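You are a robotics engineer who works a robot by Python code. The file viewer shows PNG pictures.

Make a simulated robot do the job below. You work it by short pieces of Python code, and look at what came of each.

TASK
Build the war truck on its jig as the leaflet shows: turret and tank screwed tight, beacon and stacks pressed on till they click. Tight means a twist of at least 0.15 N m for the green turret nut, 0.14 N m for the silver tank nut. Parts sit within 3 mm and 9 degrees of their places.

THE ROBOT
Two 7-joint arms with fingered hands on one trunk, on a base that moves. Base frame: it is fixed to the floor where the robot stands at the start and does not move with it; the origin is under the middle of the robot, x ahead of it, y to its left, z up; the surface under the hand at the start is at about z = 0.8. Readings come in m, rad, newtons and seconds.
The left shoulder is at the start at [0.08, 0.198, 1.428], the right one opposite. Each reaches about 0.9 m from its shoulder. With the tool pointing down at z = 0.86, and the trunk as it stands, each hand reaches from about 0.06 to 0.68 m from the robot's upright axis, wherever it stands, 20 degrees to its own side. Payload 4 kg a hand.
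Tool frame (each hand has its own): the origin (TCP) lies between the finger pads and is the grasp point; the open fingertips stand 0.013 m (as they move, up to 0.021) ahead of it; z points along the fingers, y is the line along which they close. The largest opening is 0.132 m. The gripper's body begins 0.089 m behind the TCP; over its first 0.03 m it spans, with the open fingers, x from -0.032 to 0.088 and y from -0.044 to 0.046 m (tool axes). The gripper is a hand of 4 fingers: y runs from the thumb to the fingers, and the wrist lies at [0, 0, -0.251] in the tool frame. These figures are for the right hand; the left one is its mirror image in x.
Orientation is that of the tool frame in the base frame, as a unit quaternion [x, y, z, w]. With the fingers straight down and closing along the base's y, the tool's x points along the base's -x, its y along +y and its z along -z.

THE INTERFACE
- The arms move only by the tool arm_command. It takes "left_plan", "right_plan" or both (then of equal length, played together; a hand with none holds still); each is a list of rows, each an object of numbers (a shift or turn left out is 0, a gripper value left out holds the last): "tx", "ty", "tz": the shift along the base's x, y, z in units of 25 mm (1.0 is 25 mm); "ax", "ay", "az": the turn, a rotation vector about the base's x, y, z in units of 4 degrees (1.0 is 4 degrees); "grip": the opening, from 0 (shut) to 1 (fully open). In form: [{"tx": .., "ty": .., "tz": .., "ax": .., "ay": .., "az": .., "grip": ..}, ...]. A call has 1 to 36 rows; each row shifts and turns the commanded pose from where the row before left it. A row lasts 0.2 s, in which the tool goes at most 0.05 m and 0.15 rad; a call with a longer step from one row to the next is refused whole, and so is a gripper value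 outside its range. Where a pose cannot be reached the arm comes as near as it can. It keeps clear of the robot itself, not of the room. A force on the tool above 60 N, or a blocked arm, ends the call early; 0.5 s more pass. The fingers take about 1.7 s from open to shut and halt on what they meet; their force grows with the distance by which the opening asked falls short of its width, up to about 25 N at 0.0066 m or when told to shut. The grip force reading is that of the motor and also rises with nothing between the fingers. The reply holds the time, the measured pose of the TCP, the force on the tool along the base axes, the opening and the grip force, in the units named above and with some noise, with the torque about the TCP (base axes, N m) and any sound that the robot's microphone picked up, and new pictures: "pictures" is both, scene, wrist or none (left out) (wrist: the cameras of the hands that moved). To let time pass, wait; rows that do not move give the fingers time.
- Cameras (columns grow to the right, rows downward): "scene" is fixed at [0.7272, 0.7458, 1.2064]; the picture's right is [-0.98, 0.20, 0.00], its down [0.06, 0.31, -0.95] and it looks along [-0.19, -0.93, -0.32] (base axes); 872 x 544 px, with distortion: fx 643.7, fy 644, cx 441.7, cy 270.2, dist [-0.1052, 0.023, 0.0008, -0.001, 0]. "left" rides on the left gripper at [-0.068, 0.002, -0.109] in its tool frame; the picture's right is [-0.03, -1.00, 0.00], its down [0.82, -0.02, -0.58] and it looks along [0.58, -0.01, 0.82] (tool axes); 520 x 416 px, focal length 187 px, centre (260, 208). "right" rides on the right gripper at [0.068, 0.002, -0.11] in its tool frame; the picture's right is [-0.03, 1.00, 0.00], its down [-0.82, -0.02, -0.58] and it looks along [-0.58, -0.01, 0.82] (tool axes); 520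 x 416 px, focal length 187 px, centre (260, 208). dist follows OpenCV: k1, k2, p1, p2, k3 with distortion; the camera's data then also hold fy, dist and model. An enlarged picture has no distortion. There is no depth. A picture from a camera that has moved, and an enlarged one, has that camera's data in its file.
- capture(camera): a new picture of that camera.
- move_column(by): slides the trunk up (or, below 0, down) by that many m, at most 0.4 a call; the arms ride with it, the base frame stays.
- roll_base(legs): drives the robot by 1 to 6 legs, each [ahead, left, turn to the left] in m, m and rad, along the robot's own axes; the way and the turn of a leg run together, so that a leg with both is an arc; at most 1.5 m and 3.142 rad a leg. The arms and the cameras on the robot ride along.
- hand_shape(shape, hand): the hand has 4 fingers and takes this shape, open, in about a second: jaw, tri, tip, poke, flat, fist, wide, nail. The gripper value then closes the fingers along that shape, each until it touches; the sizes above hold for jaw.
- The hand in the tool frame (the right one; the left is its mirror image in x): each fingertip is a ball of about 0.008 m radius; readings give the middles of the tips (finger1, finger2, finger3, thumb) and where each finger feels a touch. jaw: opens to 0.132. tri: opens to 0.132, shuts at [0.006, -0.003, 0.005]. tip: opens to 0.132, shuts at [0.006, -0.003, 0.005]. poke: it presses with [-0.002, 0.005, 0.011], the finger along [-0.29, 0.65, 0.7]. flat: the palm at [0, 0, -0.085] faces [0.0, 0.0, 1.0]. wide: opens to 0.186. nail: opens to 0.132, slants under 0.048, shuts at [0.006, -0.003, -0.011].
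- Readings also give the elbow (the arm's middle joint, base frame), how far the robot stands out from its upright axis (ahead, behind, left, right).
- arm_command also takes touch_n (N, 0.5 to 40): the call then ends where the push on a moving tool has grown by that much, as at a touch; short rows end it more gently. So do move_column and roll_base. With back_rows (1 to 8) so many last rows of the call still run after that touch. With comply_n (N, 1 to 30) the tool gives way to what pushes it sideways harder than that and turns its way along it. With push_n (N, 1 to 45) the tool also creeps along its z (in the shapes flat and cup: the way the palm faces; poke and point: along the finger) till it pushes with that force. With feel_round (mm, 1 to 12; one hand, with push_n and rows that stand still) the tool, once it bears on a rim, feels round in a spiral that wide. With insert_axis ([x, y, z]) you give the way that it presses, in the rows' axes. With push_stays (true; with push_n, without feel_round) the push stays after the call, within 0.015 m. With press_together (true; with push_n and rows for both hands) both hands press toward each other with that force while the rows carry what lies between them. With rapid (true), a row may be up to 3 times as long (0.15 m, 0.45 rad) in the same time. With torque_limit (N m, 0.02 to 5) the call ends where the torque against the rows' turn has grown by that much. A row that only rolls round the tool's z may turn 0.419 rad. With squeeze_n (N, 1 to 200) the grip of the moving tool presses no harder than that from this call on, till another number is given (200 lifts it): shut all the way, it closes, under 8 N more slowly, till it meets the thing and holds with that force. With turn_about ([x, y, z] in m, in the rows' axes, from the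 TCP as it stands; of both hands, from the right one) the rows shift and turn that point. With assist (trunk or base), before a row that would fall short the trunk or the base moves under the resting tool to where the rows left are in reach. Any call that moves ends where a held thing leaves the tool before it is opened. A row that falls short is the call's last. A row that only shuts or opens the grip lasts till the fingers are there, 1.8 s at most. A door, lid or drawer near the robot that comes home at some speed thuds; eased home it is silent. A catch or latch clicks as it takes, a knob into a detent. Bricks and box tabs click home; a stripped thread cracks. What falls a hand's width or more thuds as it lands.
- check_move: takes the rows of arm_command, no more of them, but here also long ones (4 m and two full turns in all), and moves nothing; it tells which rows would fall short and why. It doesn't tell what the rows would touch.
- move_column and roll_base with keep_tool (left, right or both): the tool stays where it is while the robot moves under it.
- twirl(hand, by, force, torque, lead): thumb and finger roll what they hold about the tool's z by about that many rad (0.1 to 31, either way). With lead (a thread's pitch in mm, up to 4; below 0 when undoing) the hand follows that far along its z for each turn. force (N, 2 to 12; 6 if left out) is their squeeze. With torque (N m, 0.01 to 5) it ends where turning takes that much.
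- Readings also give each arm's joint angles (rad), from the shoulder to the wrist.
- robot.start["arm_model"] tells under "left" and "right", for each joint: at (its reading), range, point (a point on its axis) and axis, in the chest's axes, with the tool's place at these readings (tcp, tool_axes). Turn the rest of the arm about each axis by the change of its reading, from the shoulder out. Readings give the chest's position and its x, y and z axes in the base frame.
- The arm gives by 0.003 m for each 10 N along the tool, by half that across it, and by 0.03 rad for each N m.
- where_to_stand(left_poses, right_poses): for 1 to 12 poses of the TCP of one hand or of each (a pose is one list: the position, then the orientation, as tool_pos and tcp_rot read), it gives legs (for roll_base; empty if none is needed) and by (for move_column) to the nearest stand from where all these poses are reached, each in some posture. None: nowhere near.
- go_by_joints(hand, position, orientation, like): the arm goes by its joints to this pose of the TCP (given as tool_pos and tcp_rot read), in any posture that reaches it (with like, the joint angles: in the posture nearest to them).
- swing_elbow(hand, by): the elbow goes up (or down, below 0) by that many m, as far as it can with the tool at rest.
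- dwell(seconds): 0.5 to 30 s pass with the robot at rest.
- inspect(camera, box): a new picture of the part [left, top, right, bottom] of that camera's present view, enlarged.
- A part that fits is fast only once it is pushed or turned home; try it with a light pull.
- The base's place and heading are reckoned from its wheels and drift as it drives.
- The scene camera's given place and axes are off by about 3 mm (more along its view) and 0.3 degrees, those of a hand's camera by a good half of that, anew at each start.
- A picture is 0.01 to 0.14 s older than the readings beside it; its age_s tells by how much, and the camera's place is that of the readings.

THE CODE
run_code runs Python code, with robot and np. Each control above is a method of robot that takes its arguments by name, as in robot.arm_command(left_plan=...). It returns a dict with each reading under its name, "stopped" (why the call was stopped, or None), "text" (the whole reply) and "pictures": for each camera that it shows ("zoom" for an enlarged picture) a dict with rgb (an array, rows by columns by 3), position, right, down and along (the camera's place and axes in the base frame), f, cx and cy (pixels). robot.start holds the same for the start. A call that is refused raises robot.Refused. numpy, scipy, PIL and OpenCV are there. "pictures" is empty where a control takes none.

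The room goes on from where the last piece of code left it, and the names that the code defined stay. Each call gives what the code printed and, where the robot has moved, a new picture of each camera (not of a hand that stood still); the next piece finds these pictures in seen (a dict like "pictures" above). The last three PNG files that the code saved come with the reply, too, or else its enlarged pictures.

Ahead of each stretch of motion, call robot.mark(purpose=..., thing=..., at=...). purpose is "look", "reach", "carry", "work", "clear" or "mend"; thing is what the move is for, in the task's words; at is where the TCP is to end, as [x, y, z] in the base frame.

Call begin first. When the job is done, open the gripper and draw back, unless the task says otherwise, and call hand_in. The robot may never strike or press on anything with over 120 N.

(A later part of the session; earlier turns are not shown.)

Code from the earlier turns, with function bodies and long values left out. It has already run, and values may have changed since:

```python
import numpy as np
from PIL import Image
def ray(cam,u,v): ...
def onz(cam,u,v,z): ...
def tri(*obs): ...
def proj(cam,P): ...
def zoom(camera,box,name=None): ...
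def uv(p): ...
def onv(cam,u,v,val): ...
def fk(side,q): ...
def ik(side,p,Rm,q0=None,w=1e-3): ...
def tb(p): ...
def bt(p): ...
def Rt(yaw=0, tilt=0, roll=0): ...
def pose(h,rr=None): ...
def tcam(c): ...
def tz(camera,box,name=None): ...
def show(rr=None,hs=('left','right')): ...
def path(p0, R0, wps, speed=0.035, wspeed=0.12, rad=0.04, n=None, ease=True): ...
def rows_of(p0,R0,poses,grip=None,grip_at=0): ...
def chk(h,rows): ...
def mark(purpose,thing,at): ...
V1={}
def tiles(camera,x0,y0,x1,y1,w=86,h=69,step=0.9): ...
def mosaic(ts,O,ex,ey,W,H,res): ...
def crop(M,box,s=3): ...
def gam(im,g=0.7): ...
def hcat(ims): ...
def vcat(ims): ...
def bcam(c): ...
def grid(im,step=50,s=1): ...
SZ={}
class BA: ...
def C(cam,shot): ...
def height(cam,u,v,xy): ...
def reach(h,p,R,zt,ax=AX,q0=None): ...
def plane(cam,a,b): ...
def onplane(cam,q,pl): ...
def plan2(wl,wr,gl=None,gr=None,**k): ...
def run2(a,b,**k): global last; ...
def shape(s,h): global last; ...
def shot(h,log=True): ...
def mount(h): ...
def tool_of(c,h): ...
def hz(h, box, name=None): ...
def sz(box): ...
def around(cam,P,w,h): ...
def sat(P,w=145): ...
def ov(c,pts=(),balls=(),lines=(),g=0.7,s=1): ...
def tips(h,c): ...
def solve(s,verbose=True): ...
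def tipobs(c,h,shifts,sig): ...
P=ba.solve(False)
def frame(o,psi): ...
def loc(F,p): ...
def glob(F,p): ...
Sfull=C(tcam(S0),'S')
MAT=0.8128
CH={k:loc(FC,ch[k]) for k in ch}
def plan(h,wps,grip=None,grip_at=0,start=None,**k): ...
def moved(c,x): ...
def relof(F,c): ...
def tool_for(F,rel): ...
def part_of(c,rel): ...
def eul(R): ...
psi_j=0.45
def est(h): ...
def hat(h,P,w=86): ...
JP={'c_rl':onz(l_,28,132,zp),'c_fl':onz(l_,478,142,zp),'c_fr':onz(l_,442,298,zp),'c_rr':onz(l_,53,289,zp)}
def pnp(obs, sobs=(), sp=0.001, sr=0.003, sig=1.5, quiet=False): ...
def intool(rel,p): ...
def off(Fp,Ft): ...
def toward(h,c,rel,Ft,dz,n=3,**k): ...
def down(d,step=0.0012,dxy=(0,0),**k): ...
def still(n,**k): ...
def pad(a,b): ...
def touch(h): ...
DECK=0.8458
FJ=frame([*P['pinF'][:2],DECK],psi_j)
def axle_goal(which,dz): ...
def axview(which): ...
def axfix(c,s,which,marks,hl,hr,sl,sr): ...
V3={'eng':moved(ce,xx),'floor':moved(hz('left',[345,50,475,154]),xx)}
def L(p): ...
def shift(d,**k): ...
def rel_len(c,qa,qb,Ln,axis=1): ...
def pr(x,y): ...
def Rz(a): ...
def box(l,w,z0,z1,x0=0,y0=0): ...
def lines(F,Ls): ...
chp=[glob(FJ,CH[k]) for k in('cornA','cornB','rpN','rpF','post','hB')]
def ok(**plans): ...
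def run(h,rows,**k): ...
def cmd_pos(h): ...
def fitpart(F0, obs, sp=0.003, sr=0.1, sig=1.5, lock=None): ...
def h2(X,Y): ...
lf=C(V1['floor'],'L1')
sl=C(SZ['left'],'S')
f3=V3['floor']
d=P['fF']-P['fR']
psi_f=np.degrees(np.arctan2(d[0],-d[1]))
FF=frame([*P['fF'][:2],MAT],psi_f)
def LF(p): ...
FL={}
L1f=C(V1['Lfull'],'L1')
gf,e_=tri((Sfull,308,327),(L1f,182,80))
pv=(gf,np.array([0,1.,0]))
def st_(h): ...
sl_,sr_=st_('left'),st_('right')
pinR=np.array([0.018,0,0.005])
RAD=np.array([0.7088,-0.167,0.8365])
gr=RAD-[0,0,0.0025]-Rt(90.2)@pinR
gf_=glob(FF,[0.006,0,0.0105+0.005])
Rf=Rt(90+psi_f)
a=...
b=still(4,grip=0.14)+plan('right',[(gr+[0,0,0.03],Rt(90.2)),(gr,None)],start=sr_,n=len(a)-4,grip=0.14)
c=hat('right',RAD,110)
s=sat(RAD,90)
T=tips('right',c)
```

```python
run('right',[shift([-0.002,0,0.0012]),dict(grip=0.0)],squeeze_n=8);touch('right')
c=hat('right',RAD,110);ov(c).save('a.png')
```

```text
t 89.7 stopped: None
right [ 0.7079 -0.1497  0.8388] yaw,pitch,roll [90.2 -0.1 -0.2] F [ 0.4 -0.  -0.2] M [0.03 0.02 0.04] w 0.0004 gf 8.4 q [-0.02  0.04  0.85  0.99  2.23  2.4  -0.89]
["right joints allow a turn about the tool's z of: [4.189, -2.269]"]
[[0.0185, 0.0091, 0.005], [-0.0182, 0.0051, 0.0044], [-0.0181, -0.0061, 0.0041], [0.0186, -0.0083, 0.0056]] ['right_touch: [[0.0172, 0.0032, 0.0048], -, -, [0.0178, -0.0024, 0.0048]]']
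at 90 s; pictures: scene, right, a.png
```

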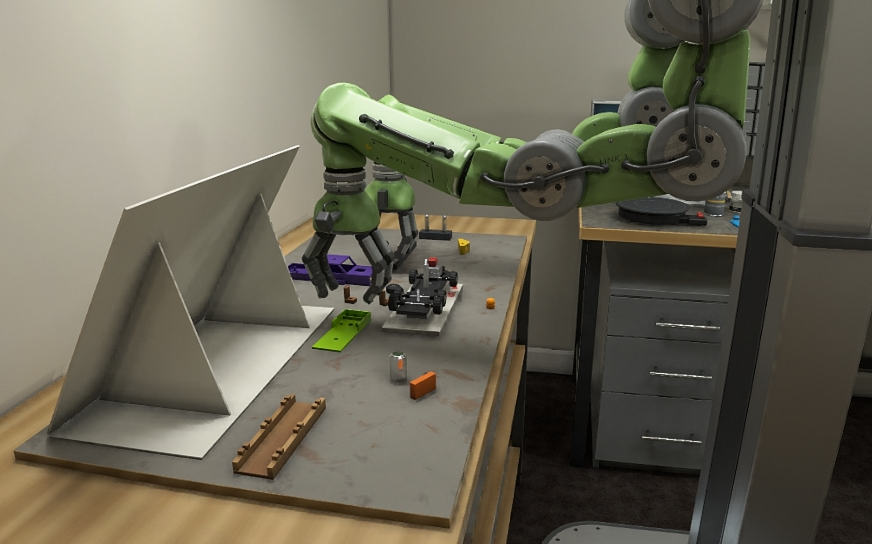

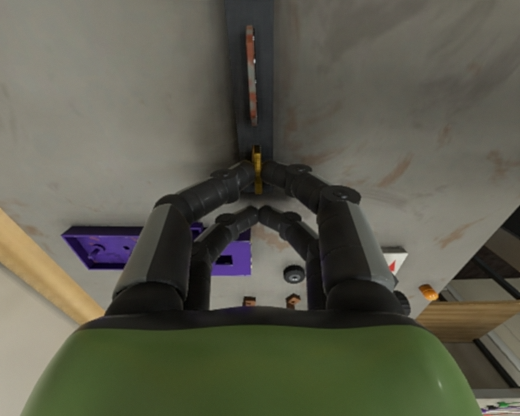

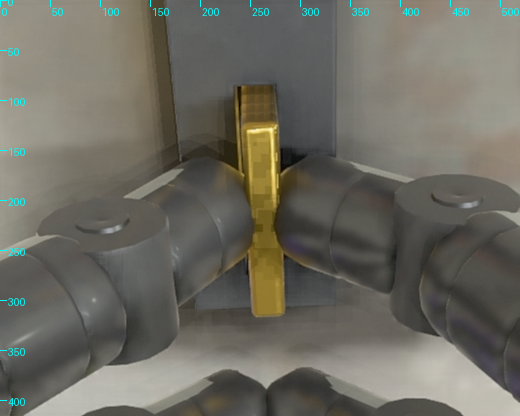

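```python
sr_=st_('right');p0=sr_[0];q=np.array([0.632,p0[1]+0.012,p0[2]])
mark('carry','radiator',q-[0,0,0.003])
run('right',plan('right',[(p0+[0,0,0.026],None),(q+[0,0,0.026],None),(q+[0,0,0.001],None)],start=sr_,rad=0.012,speed=0.018));touch('right')
RP=np.array([0.632,-0.155,0.825]);c=hat('right',RP,100);s=sat(RP,70)
hcat([ov(c),ov(s).crop((200,50,700,466))]).save('a.png')
```

```text
t 91.8 stopped: None
right [ 0.6332 -0.1374  0.8428] yaw,pitch,roll [90.2  0.  -0.3] F [ 0.2 -0.3 -0.4] M [ 0.   -0.01  0.02] w 0.0002 gf 7.8 q [-0.05 -0.29  1.03  1.2   2.13  2.52 -0.95]
["right joints allow a turn about the tool's z of: [4.189, -2.269]"]
[[0.0185, 0.0091, 0.005], [-0.0182, 0.0051, 0.0044], [-0.0181, -0.0061, 0.0041], [0.0184, -0.0073, 0.0051]] ['right_touch: [[0.018, 0.0034, 0.0049], -, -, [0.0182, -0.0016, 0.0051]]']
at 92 s; pictures: scene, right, a.png
```

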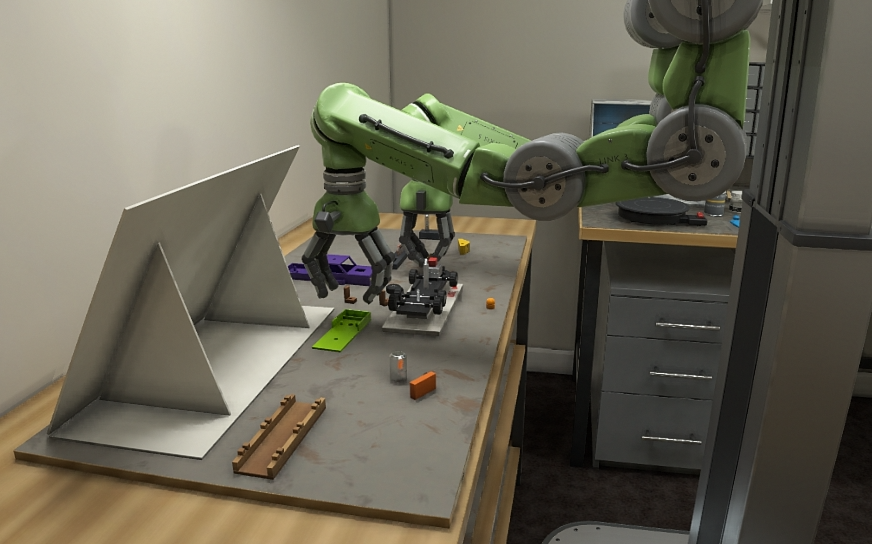

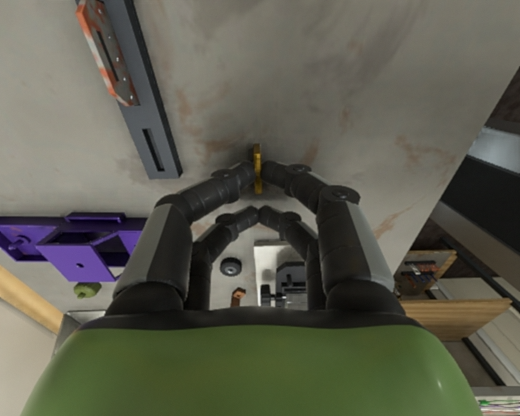

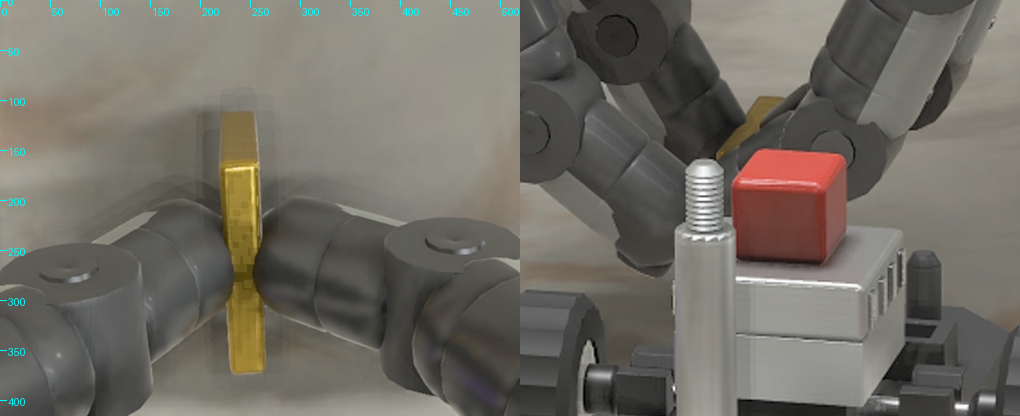

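```python
run('right',down(0.009,step=0.001),touch_n=2);touch('right')
c=hat('right',RP,100);ov(c).save('a.png');print(c['tp'],cmd_pos('right'))
```

```text
t 94.3 stopped: stopped in row 9 (right hand): the force on the tool changed by as much as was asked; the commanded pose now lies on the row's line, as far along as the tool got
right [ 0.6316 -0.1373  0.8351] yaw,pitch,roll [90.2 -0.1 -0.2] F [ 0.9 -0.5  0.4] M [0.01 0.   0.02] w 0.0002 gf 7.9 q [-0.05 -0.29  1.01  1.22  2.15  2.5  -0.93]
["right joints allow a turn about the tool's z of: [4.189, -2.269]", "stopped in row 9 (right hand): the force on the tool changed by as much as was asked; the commanded pose now lies on the row's line, as far along as the tool got"]
[[0.0185, 0.0091, 0.005], [-0.0182, 0.0051, 0.0044], [-0.0181, -0.0061, 0.0041], [0.0184, -0.0073, 0.0051]] ['right_touch: [[0.018, 0.003, 0.0051], -, -, [0.018, -0.0023, 0.0052]]']
[ 0.6323 -0.137   0.8346] [ 0.632  -0.1367  0.835 ]
at 94 s; pictures: scene, right, a.png
```

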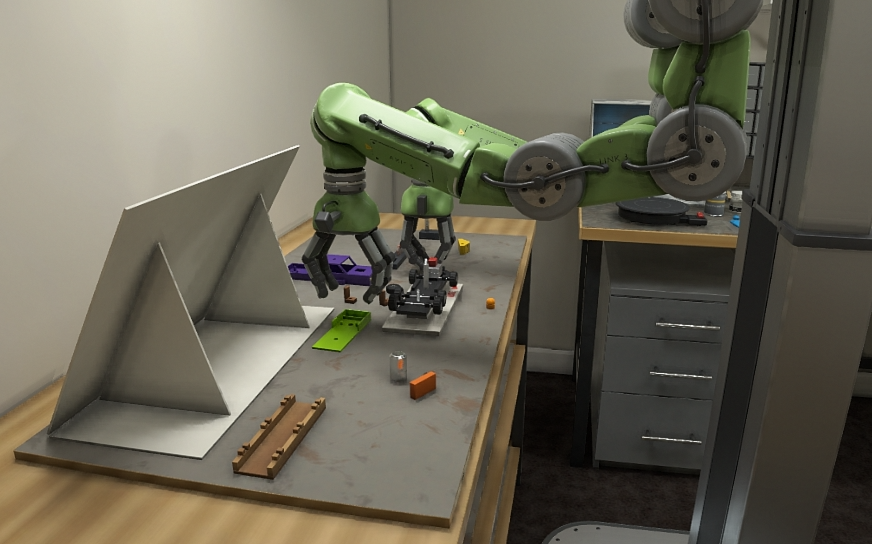

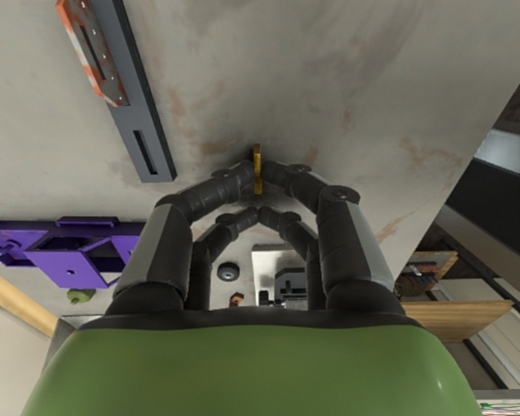

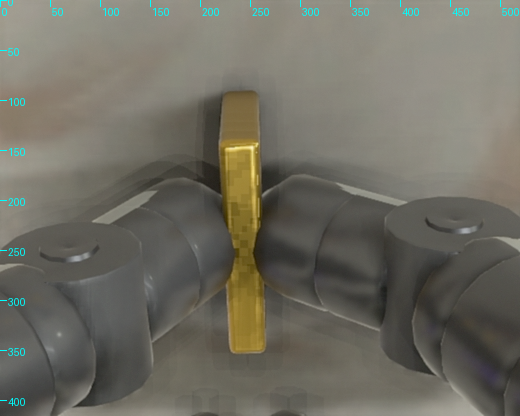

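```python
RT=0.8325
e1,e2=onz(c,239,140,RT),onz(c,248,352,RT);RC=(e1+e2)/2;d=e1-e2;yr=np.degrees(np.arctan2(d[0],-d[1]));print(RC,yr,np.linalg.norm(d))
sr_=st_('right');p0=sr_[0];Rr=Rt(yr)
g=RC-[0,0,0.0045]-Rr@pinR
mark('reach','radiator',g)
rows=[dict(grip=0.1)]+plan('right',[(p0+[0,0,0.024],None),(g+[0,0,0.026],Rr),(g+[0,0,0.011],None)],start=sr_,rad=0.005,speed=0.02,wspeed=0.14,grip=0.32)
print(len(rows));run('right',rows)
c=hat('right',RC,130);T=tips('right',c);ov(c,balls=[(t_,0.008) for t_ in T],pts=[e1,e2]).save('a.png')
```

```text
[ 0.6319 -0.1545  0.8325] 0.38180295671053854 0.029438146093692323
16
t 98.8 stopped: None
right [ 0.6489 -0.1532  0.8437] yaw,pitch,roll [ 0.6  0.  -0. ] F [-0.5 -0.2 -0.3] M [ 0.01  0.02 -0.01] w 0.041 gf 0.0 q [-0.   -0.07  0.69  1.4   1.98  2.71  0.41]
["right joints allow a turn about the tool's z of: [2.618, -3.84]"]
at 99 s; pictures: scene, right, a.png
```

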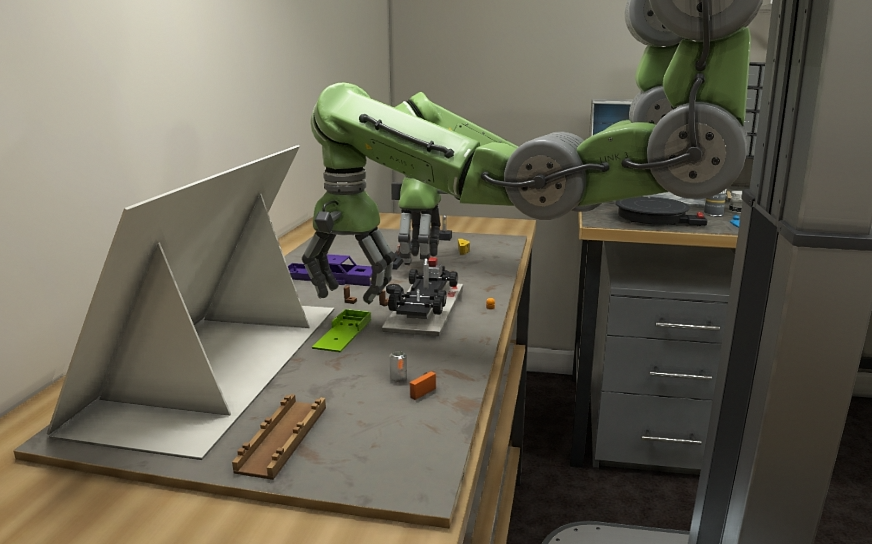

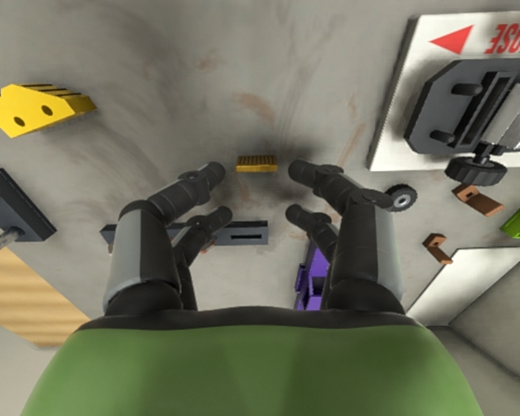

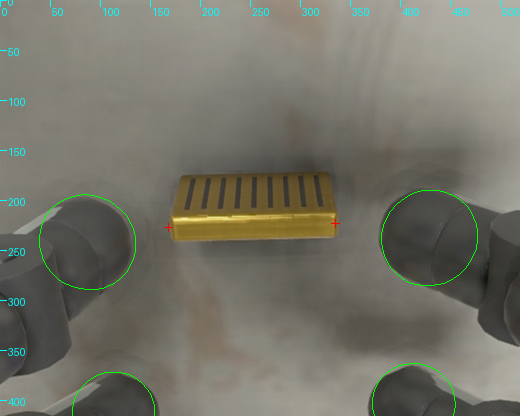

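```python
e1,e2=onz(c,171,229,RT),onz(c,337,226,RT);RC=(e1+e2)/2;print(RC,np.linalg.norm(e1-e2))
g=RC-[0,0,0.0045]-c['tR']@pinR;dd=g-c['tp'];print(dd)
V3['ram_raw']=hz('right',[0,60,110,148])
run('right',[shift([dd[0],dd[1],dd[2]*0.4]),shift([0,0,dd[2]*0.4]),shift([0,0,dd[2]*0.2]),dict(grip=0.0)],squeeze_n=7);touch('right')
c=hat('right',RC,110);T=tips('right',c);ov(c,balls=[(t_,0.008) for t_ in T],pts=[e1,e2]).save('a.png')
```

```text
[ 0.6322 -0.1542  0.8325] 0.029331023717779237
[ 0.0003 -0.0006 -0.0107]
t 100.8 stopped: None
right [ 0.6514 -0.1552  0.8334] yaw,pitch,roll [ 0.7  0.  -0. ] F [-0.1 -0.9 -0.3] M [ 0.04  0.04 -0.02] w 0.0231 gf 0.1 q [-0.   -0.05  0.63  1.42  2.03  2.66  0.45]
["right joints allow a turn about the tool's z of: [2.618, -3.84]"]
[[0.0179, 0.0227, 0.0062], [-0.0177, 0.0161, 0.005], [-0.0185, -0.0155, 0.0049], [0.0181, -0.0215, 0.0051]] ['right_touch: [[0.0185, 0.0167, 0.006], -, -, [0.0184, -0.0136, 0.0045]]']
at 101 s; pictures: scene, right, a.png
```

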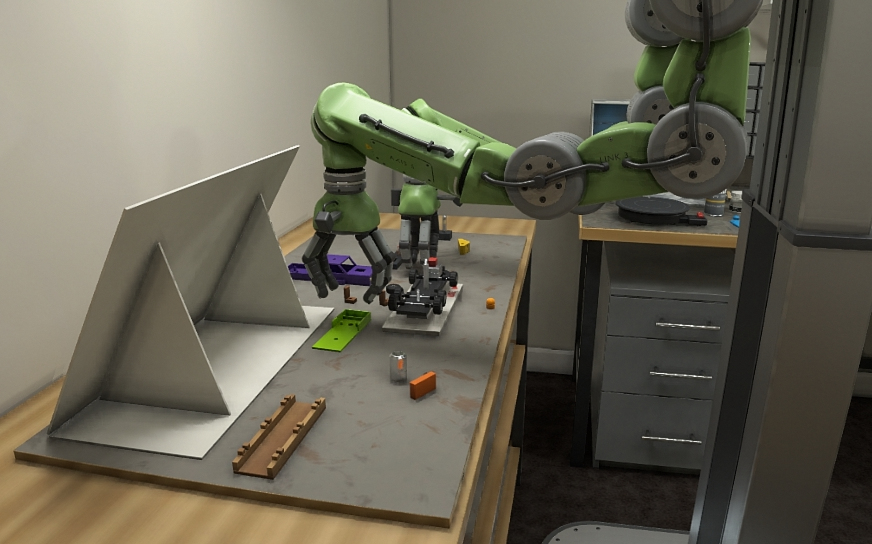

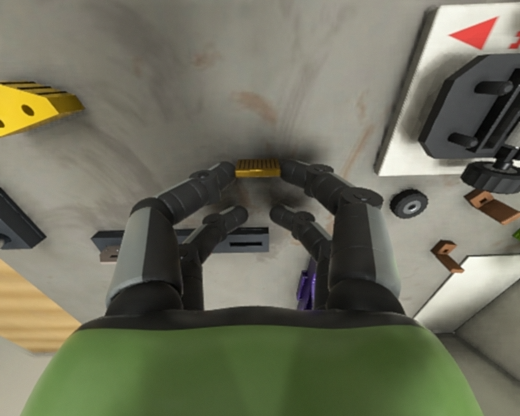

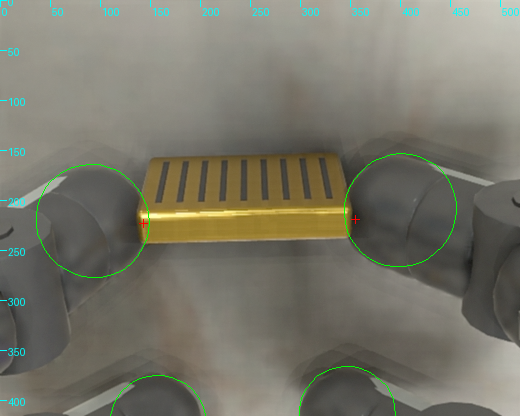

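```python
e1,e2=onz(c,140,228,RT),onz(c,351,223,RT);RC=(e1+e2)/2;d=e1-e2;yr=np.degrees(np.arctan2(d[0],-d[1]));print(RC,yr,np.linalg.norm(d))
print('bottom edge',onz(c,152,157,MAT),onz(c,340,152,MAT))
FR=frame([RC[0],RC[1],RT-0.0197],90+yr);rel=relof(FR,c);print(rel[0])
Ft=frame(glob(FJ,[0.0394,0,0]),psi_j);pt,Rg=tool_for(Ft,rel);print(pt,eul(Rg))
sr_=st_('right');p0=sr_[0]
mark('carry','radiator',pt)
rows=still(1)+plan('right',[(p0+[0,0,0.055],None),(pt+[0,-0.01,0.045],Rg),(pt+[0,0,0.028],None),(pt+[0,0,0.009],None)],start=sr_,rad=[0.025,0.01,0.01],speed=0.028,wspeed=0.14)
run('right',rows,squeeze_n=8);touch('right')
RADM=box(.0044,.0294,0,.0197)
c=hat('right',Ft[0]+[0,0,0.015],130);s=sat(Ft[0]+[0,0,0.015],100);Fp=part_of(c,rel)
FEs=frame(glob(FJ,[0.020,0,0.0058]),psi_j)
SLOT=lines(FJ,box(.0058,.0308,0.0058,.0058,x0=.0394)[:1])
vcat([ov(c,lines=lines(Fp,RADM)+SLOT,pts=chp,g=0.55,s=2).crop((100,0,972,832)),ov(s,lines=lines(Fp,RADM)+SLOT,pts=chp,g=0.6)]).save('a.png')
```

```text
[ 0.6328 -0.1547  0.8325] 0.43034566998427526 0.029353538840066397
bottom edge [ 0.6301 -0.1693  0.8128] [ 0.6298 -0.1401  0.8128]
[0.0188 0.0005 0.0205]
[ 0.5975 -0.0544  0.8662] [-89.3   -0.01   0.06]
t 104.8 stopped: None
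right [ 0.5974 -0.0538  0.8741] yaw,pitch,roll [-89.5  -0.   -0.2] F [-0.5 -0.6  0.1] M [0.01 0.01 0.01] w 0.0174 gf 8.3 q [-0.28 -0.34  1.04  1.35  1.88  2.82  2.16]
["right joints allow a turn about the tool's z of: [0.873, -5.585]"]
[[0.0181, 0.021, 0.0047], [-0.0181, 0.0063, 0.0043], [-0.0181, -0.0043, 0.0035], [0.0177, -0.0199, 0.0053]] ['right_touch: [[0.0201, 0.0148, 0.0057], -, -, [0.0175, -0.0152, 0.0056]]']
at 105 s; pictures: scene, right, a.png
```

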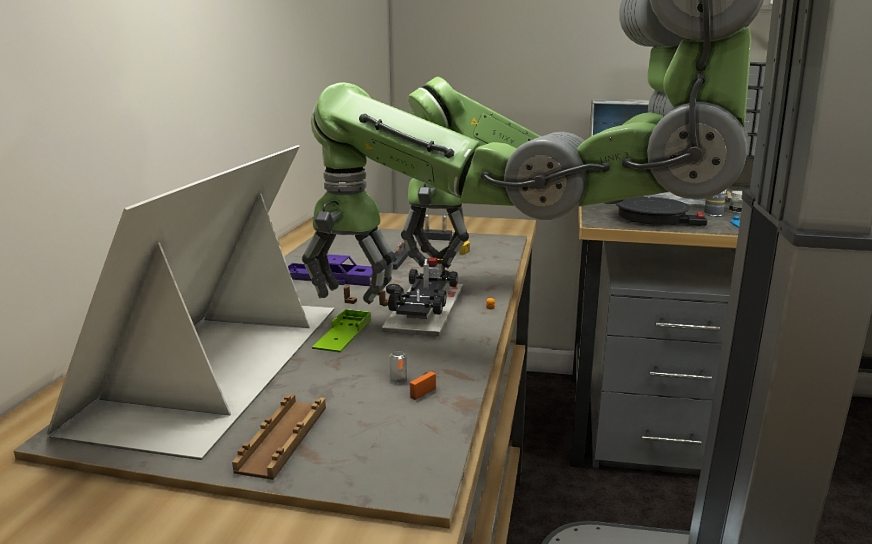

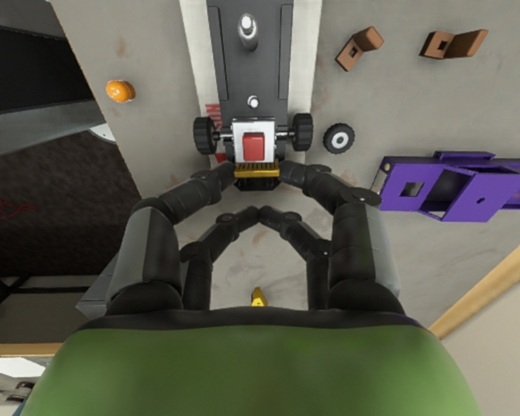

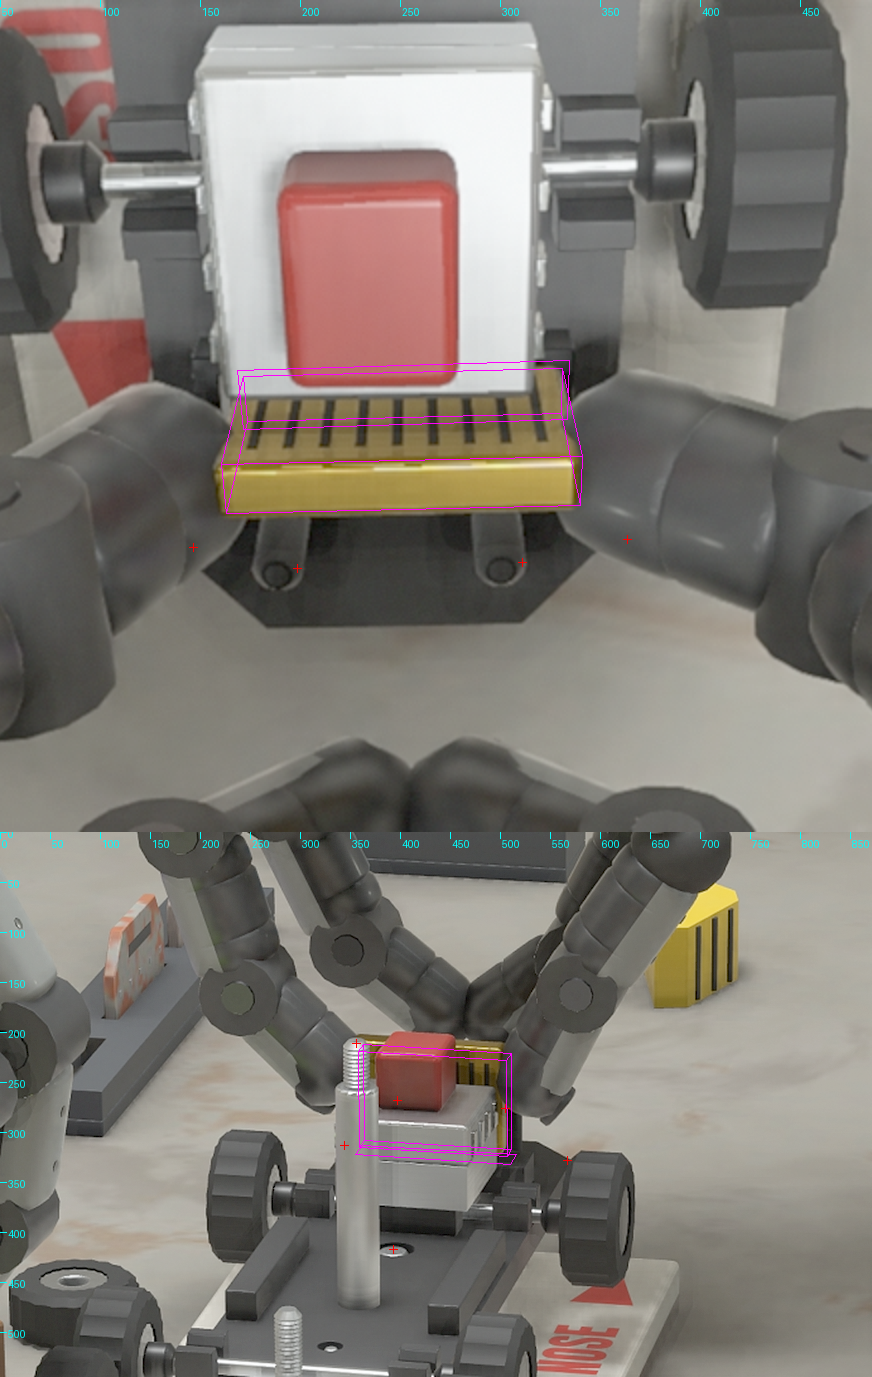

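```python
CH['rpN']=np.array([.0546,-.0109,.0118]);CH['rpF']=np.array([.0546,.0109,.0118])
cw=hz('right',[190,0,320,104])
x=pnp([(c,[(glob(FJ,CH['rpN']),h2(277,575)),(glob(FJ,CH['rpF']),h2(502,568)),(glob(FJ,CH['noseB']),h2(267,628)),(glob(FJ,CH['noseA']),h2(523,622)),(JP['tC'],h2(53,321)),(glob(FJ,[.0139,-.0228,0.0056]),h2(109,124)),(glob(FJ,[.0139,.0228,0.0056]),h2(642,107))])],
 [(s,[(intool(rel,[0.0018,-0.013,0.0196]),(503,210))])][:0],sp=0.002)
cc=moved(c,x);t_=2.2;l_=14.7;H=19.7
ob=[(cc,(t_-.3,-l_,H-.1),(t_-.3,l_,H-.1),h2(240,517)),(cc,(t_-.3,-l_,H-.1),(t_-.3,l_,H-.1),h2(560,507)),(cc,(-t_+.2,-l_,H-.2),(-t_+.2,l_,H-.2),h2(240,467)),(cc,(-t_+.2,-l_,H-.2),(-t_+.2,l_,H-.2),h2(560,458)),
(cc,(-t_,-l_,H-.5),(t_,-l_,H-.5),h2(216,490)),(cc,(-t_,l_,H-.5),(t_,l_,H-.5),h2(577,480)),(cc,(-t_,-l_,0.3),(-t_,l_,0.3),h2(550,366)),
(s,(t_-.4,-l_,H-.1),(t_-.4,l_,H-.1),(370,202)),(s,(t_-.4,-l_,H-.1),(t_-.4,l_,H-.1),(490,210)),(s,(-t_,-l_,0.2),(-t_,l_,0.2),(501,323)),(s,(t_-.5,-l_,0),(t_-.5,-l_,H),(507,300))]
Fp=fitpart(part_of(cc,rel),ob,sp=0.001,sr=[0.15,0.03,0.03]);off(Fp,Ft);print(cc['tp'],cmd_pos('right'))
print('engine front',L(onz(cc,*h2(380,395),DECK+.0220)),'slot wall',L(onz(cc,*h2(556,331),DECK+.0058)),L(onz(cc,*h2(571,345),DECK+.0058)),L(onz(cc,*h2(192,352),DECK+.0058)))
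Image.new('RGB',(8,8)).save('a.png')
```

```text
pnp [1.9 1.1 1.5 0.3 1.4 2. ] res [ 1.3  0.1  0.2  0.9  1.1 -1.   1.1 -1.1 -4.   1.3 -0.5 -0.5 -0.5  0.3]
fit res [ 1.6  1.1 -1.3 -1.3 -0.3 -1.3 -0.6  2.   1.4 -9.   3.8]
part vs place: mm [-2.26  1.28  9.75] deg [0.23 0.98 0.29]
[ 0.5993 -0.0526  0.8751] [ 0.5975 -0.0541  0.8749]
engine front [32.4  0.1 22. ] slot wall [33.1 16.   5.8] [34.4 17.5  5.8] [ 34.1 -17.9   5.8]
at 105 s; pictures: scene, a.png
```

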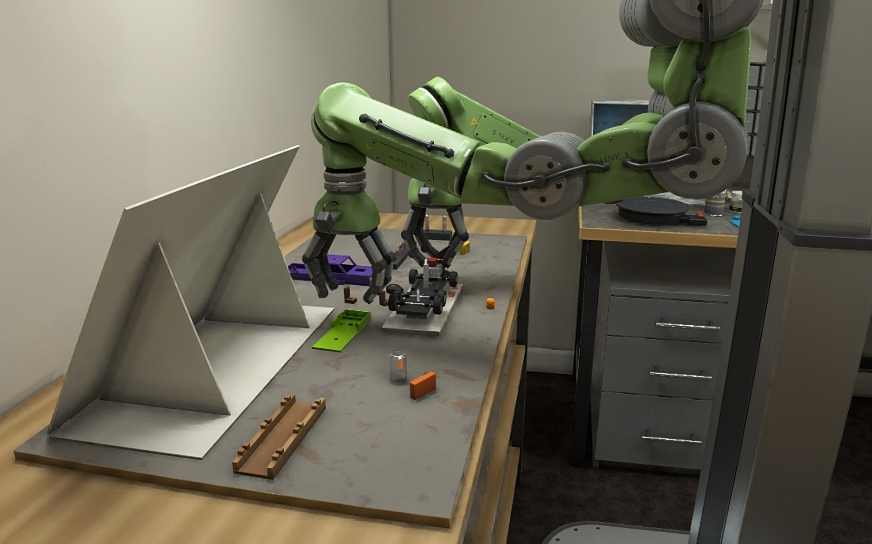

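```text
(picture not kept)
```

```python
run('right',[shift([-0.0013,-0.0018,-0.001]),shift([0,0,-0.001])]+down(0.009,step=0.0011),touch_n=2.5);touch('right')
c=hat('right',Ft[0]+[0,0,0.015],130);s=sat(Ft[0]+[0,0,0.015],100)
hcat([ov(c,g=0.55),ov(s,lines=lines(Ft,RADM),g=0.6,s=2).crop((560,300,1260,860))]).save('a.png')
```

```text
t 106.5 stopped: stopped in row 6 (right hand): the force on the tool changed by as much as was asked; the commanded pose now lies on the row's line, as far along as the tool got
right [ 0.597  -0.0561  0.8714] yaw,pitch,roll [-89.5   0.1  -0.1] F [-0.5  0.2  0.5] M [-0.01  0.07 -0.02] w 0.0174 gf 8.2 q [-0.28 -0.35  1.04  1.35  1.92  2.77  2.2 ]
["right joints allow a turn about the tool's z of: [0.873, -5.585]", "stopped in row 6 (right hand): the force on the tool changed by as much as was asked; the commanded pose now lies on the row's line, as far along as the tool got"]
[[0.0181, 0.021, 0.0047], [-0.0181, 0.0063, 0.0043], [-0.0181, -0.0043, 0.0035], [0.0177, -0.0199, 0.0053]] ['right_touch: [[0.0181, 0.0148, 0.0051], -, -, [0.0175, -0.0152, 0.0052]]']
at 107 s; pictures: scene, a.png
```

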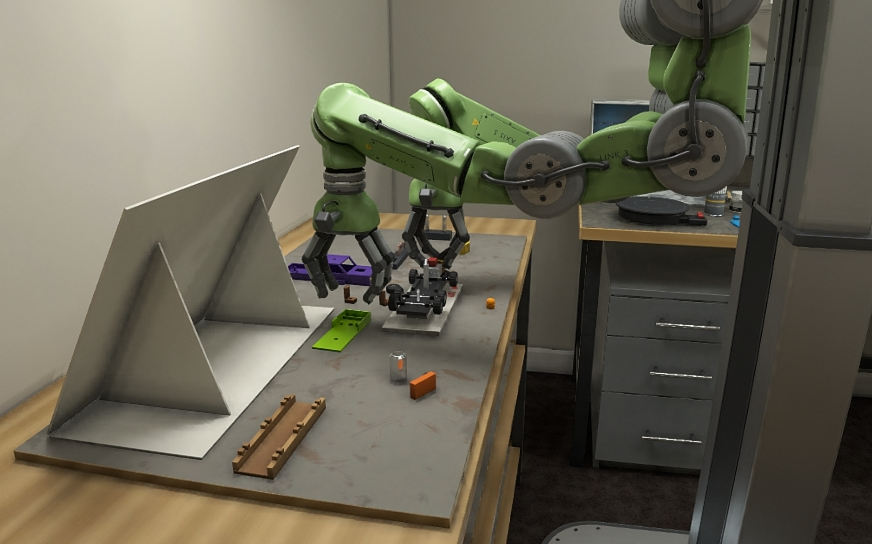

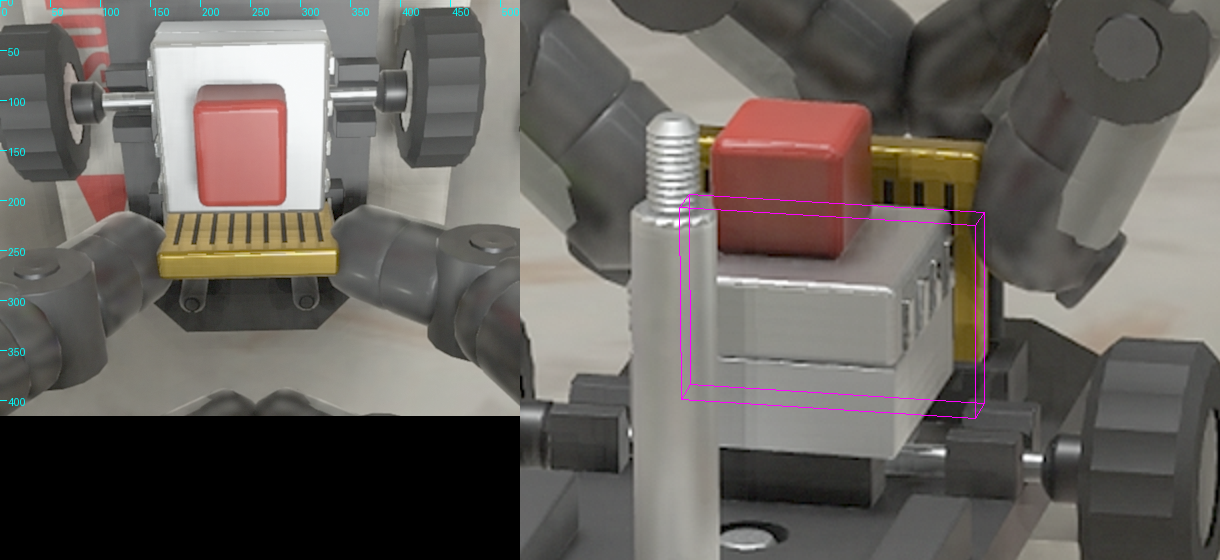

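```python
z1=hat('right',glob(FJ,[0.039,0,0.008]),64);s2=sat(glob(FJ,[0.039,-0.015,0.008]),40)
vcat([ov(z1,g=0.45,s=2).crop((0,100,1040,832)),ov(s2,g=0.5)]).save('a.png')
```

```text
at 107 s; pictures: a.png
```

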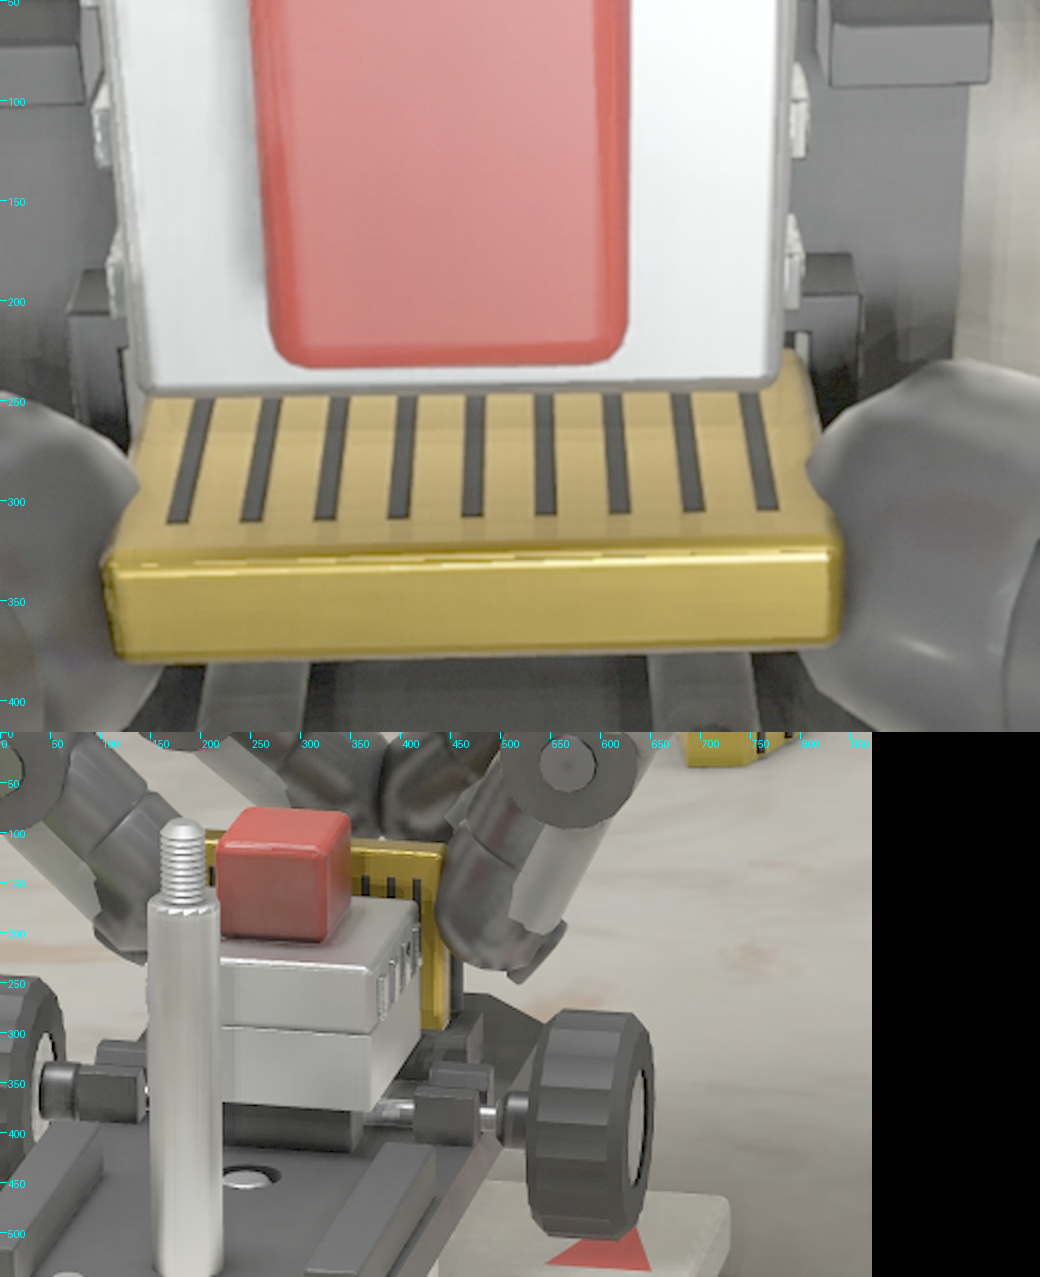

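```python
run('right',[shift([-0.0007,0.0002,0.0008]),shift([0,0,0])]+down(0.0085,step=0.001),touch_n=2.5);touch('right')
z1=hat('right',glob(FJ,[0.039,0,0.008]),64);s2=sat(glob(FJ,[0.039,-0.015,0.008]),40)
hcat([ov(z1,g=0.45),ov(s2,g=0.5).crop((100,50,650,466))]).save('a.png')
```

```text
t 109.4 stopped: stopped in row 11 (right hand): the force on the tool changed by as much as was asked; the commanded pose now lies on the row's line, as far along as the tool got
right [ 0.5955 -0.0566  0.8664] yaw,pitch,roll [-89.5   0.2  -0. ] F [-1.6  0.8  0.2] M [-0.02 -0.01 -0.02] w 0.0174 gf 7.5 q [-0.28 -0.37  1.05  1.32  2.    2.69  2.28]
["right joints allow a turn about the tool's z of: [0.873, -5.585]", "stopped in row 11 (right hand): the force on the tool changed by as much as was asked; the commanded pose now lies on the row's line, as far along as the tool got"]
[[0.0181, 0.021, 0.0047], [-0.0181, 0.0063, 0.0043], [-0.0181, -0.0043, 0.0035], [0.0177, -0.0199, 0.0053]] ['right_touch: [[0.0183, 0.0147, 0.0047], -, -, [0.0177, -0.0155, 0.0053]]']
at 109 s; pictures: scene, right, a.png
```

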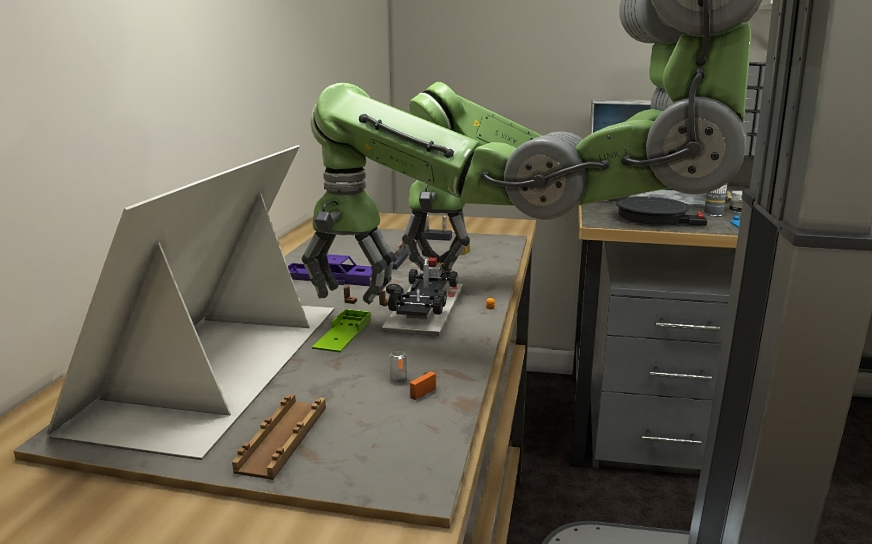

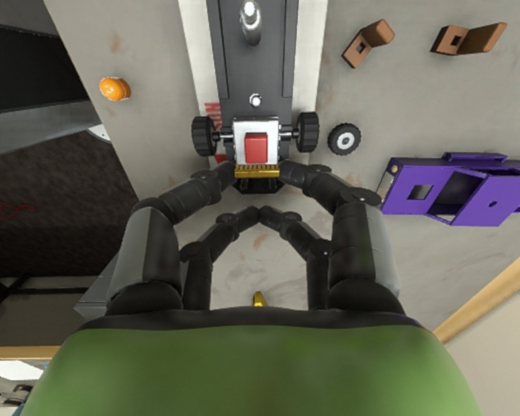

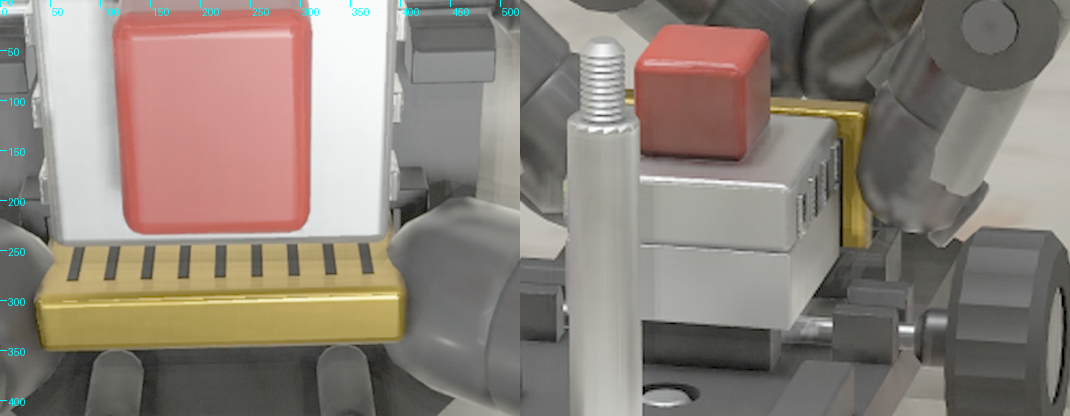

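```python
V3['seatsR_raw']=hz('right',[330,0,520,152]);V3['bodyR_raw']=hz('right',[370,130,520,250])
FLM=box(.119,.0436,0.0025,.0025,x0=-.028)[:1]+box(.051,.0436,.0127,.0127,x0=.006)[:1]
def circ(x,y,z,r): return [[(x+r*np.cos(t),y+r*np.sin(t),z) for t in np.linspace(0,6.2832,25)]]
FLM+=circ(0,0,.0025,.0046)+circ(-.054,0,.0025,.003)
c=hz('left',[150,15,380,199]);ov(c,lines=lines(FF,FLM),g=1,s=2).crop((300,0,760,832)).save('a.png');print(c['tp'],cmd_pos('left'))
```

```text
[0.6924 0.1215 0.8718] [0.6924 0.1214 0.8728]
at 109 s; pictures: scene, a.png
```

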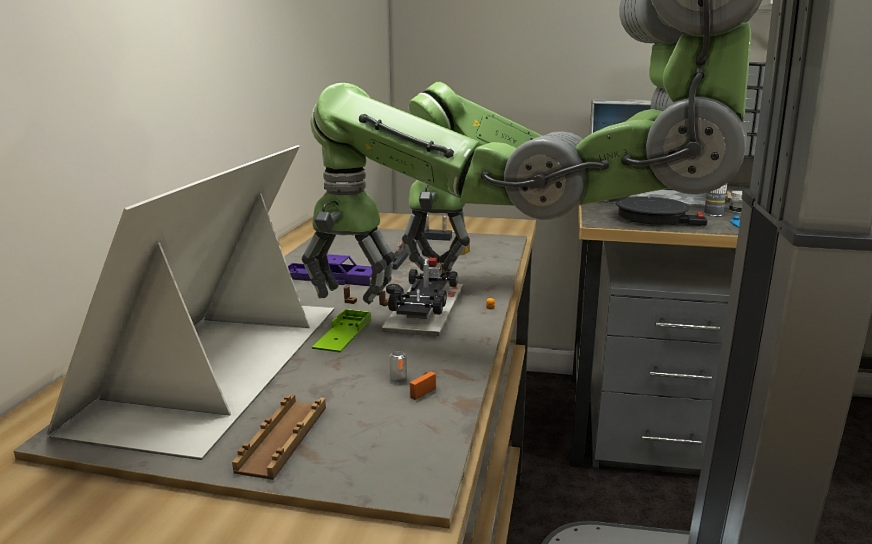

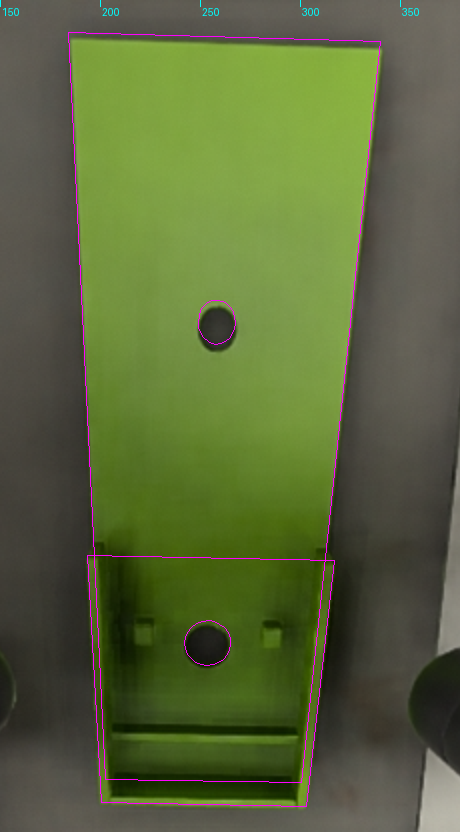

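```python
sl_,sr_=st_('left'),st_('right')
b=[dict(grip=0.3)]+plan('right',[(sr_[0]+[0,-0.003,0.045],None),([0.66,-0.16,0.925],Rt(-60))],start=sr_,rad=0.025,speed=0.03)
gf_=glob(FF,[0.0065,0,0.0158])
a=still(1)+plan('left',[(gf_,Rf)],start=sl_,n=len(b)-1)
mark('reach','floor (left hand); right hand clears the radiator',gf_)
assert ok(left_plan=a,right_plan=b)
run2(a,b)
c=hz('left',[170,90,350,234]);s=sat(gf_,130);T=tips('left',c)
hcat([ov(c,balls=[(t_,0.008) for t_ in T],lines=lines(FF,FLM)),ov(s,balls=[(t_,0.008) for t_ in T]).crop((150,50,750,466))]).save('a.png');print([LF(t) for t in T])
```

```text
t 113.3 stopped: None
left [0.6947 0.1211 0.8284] yaw,pitch,roll [86.9  0.5 -0.2] F [3.7 0.6 0.2] M [-0.01  0.16  0.04] w 0.0558 gf 0.1 q [-0.26  0.02  0.91  0.86  2.34  2.25 -0.61]
right [ 0.6592 -0.1604  0.9235] yaw,pitch,roll [-60.1   0.   -0.1] F [0.6 0.1 0.5] M [-0.02 -0.01 -0.02] w 0.0395 gf 0.0 q [ 0.01 -0.3   1.45  0.82  2.1   2.57  1.58]
["left joints allow a turn about the tool's z of: [2.618, -3.84]", "right joints allow a turn about the tool's z of: [1.571, -4.712]"]
[array([-10.8, -34.7,  10.7]), array([ 24.4, -32.9,  11.1]), array([24.7, 37.1, 10.3]), array([-11.4,  37.9,   9.8])]
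at 113 s; pictures: scene, right, left, a.png
```

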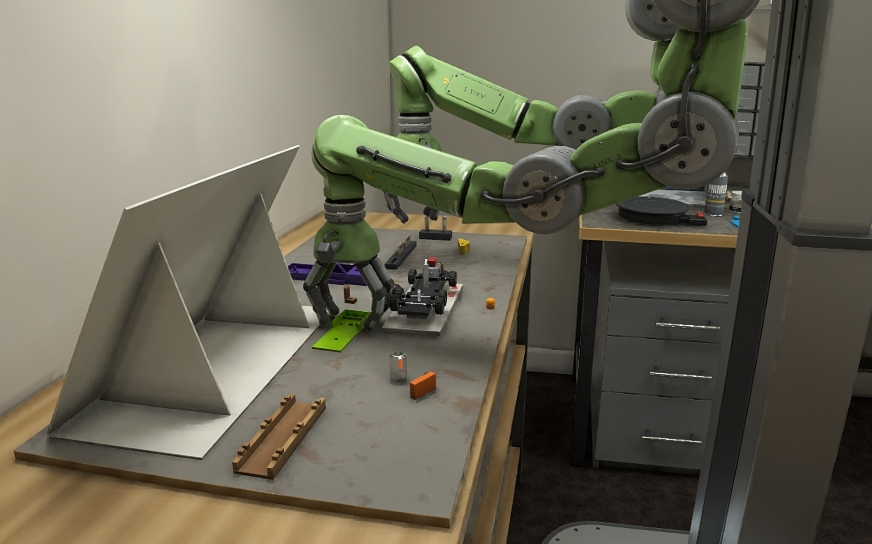

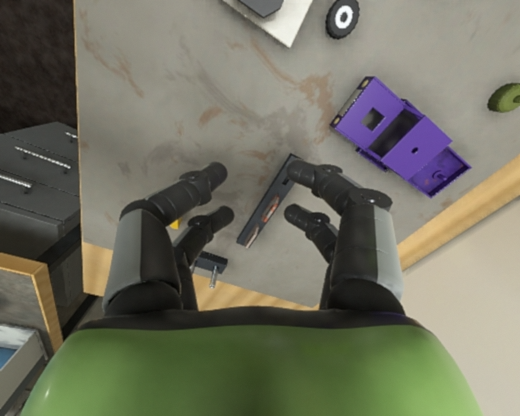

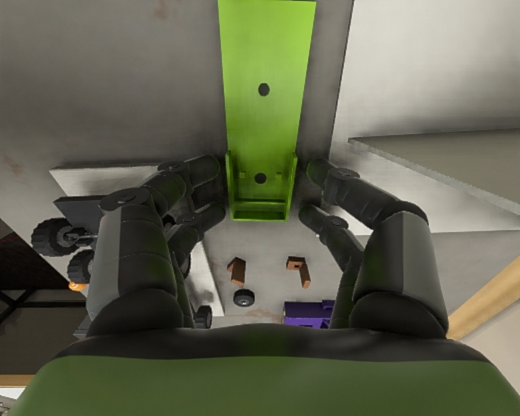

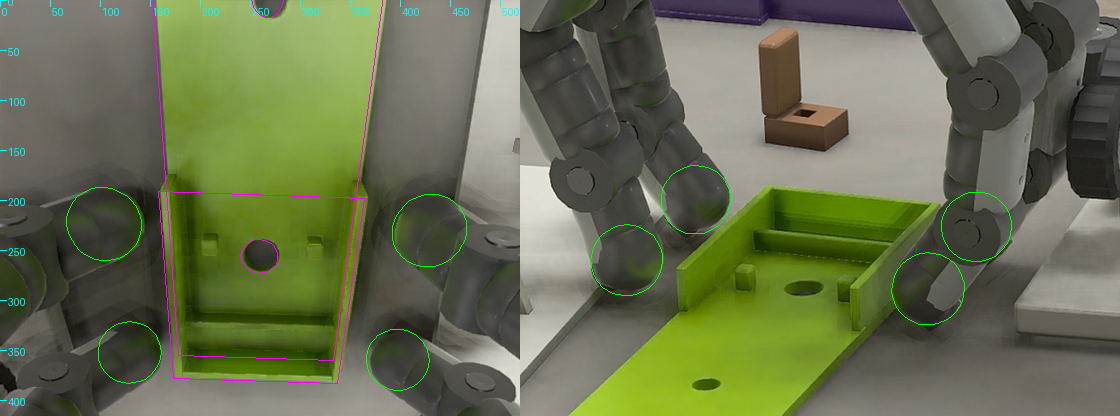

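```python
run('left',[dict(grip=0.0)],squeeze_n=12);touch('left')
c=hz('left',[170,60,350,244]);s=sat(glob(FJ,[-0.06,0,0.01]),130)
hcat([ov(c,lines=lines(FF,FLM)),ov(s,pts=[glob(FJ,CH[k]) for k in('post','stud','rearA','rearB','hS','rpN')]+list(JP.values())).crop((50,20,750,545))]).save('a.png')
```

```text
t 114.9 stopped: None
left [0.6926 0.1201 0.8275] yaw,pitch,roll [86.8  0.  -0. ] F [ 0.  -0.1  0.1] M [ 0.02 -0.02  0.01] w 0.04 gf 11.9 q [-0.26  0.02  0.91  0.87  2.34  2.24 -0.61]
["left joints allow a turn about the tool's z of: [2.618, -3.84]"]
[[-0.018, 0.0274, 0.0048], [0.0178, 0.0271, 0.0047], [0.0179, -0.026, 0.0046], [-0.0172, -0.0269, 0.0044]] ['left_touch: [[-0.0179, 0.0218, 0.0043], [0.018, 0.0218, 0.005], [0.0182, -0.022, 0.0053], [-0.0178, -0.0219, 0.0053]]']
at 115 s; pictures: scene, left, a.png
```

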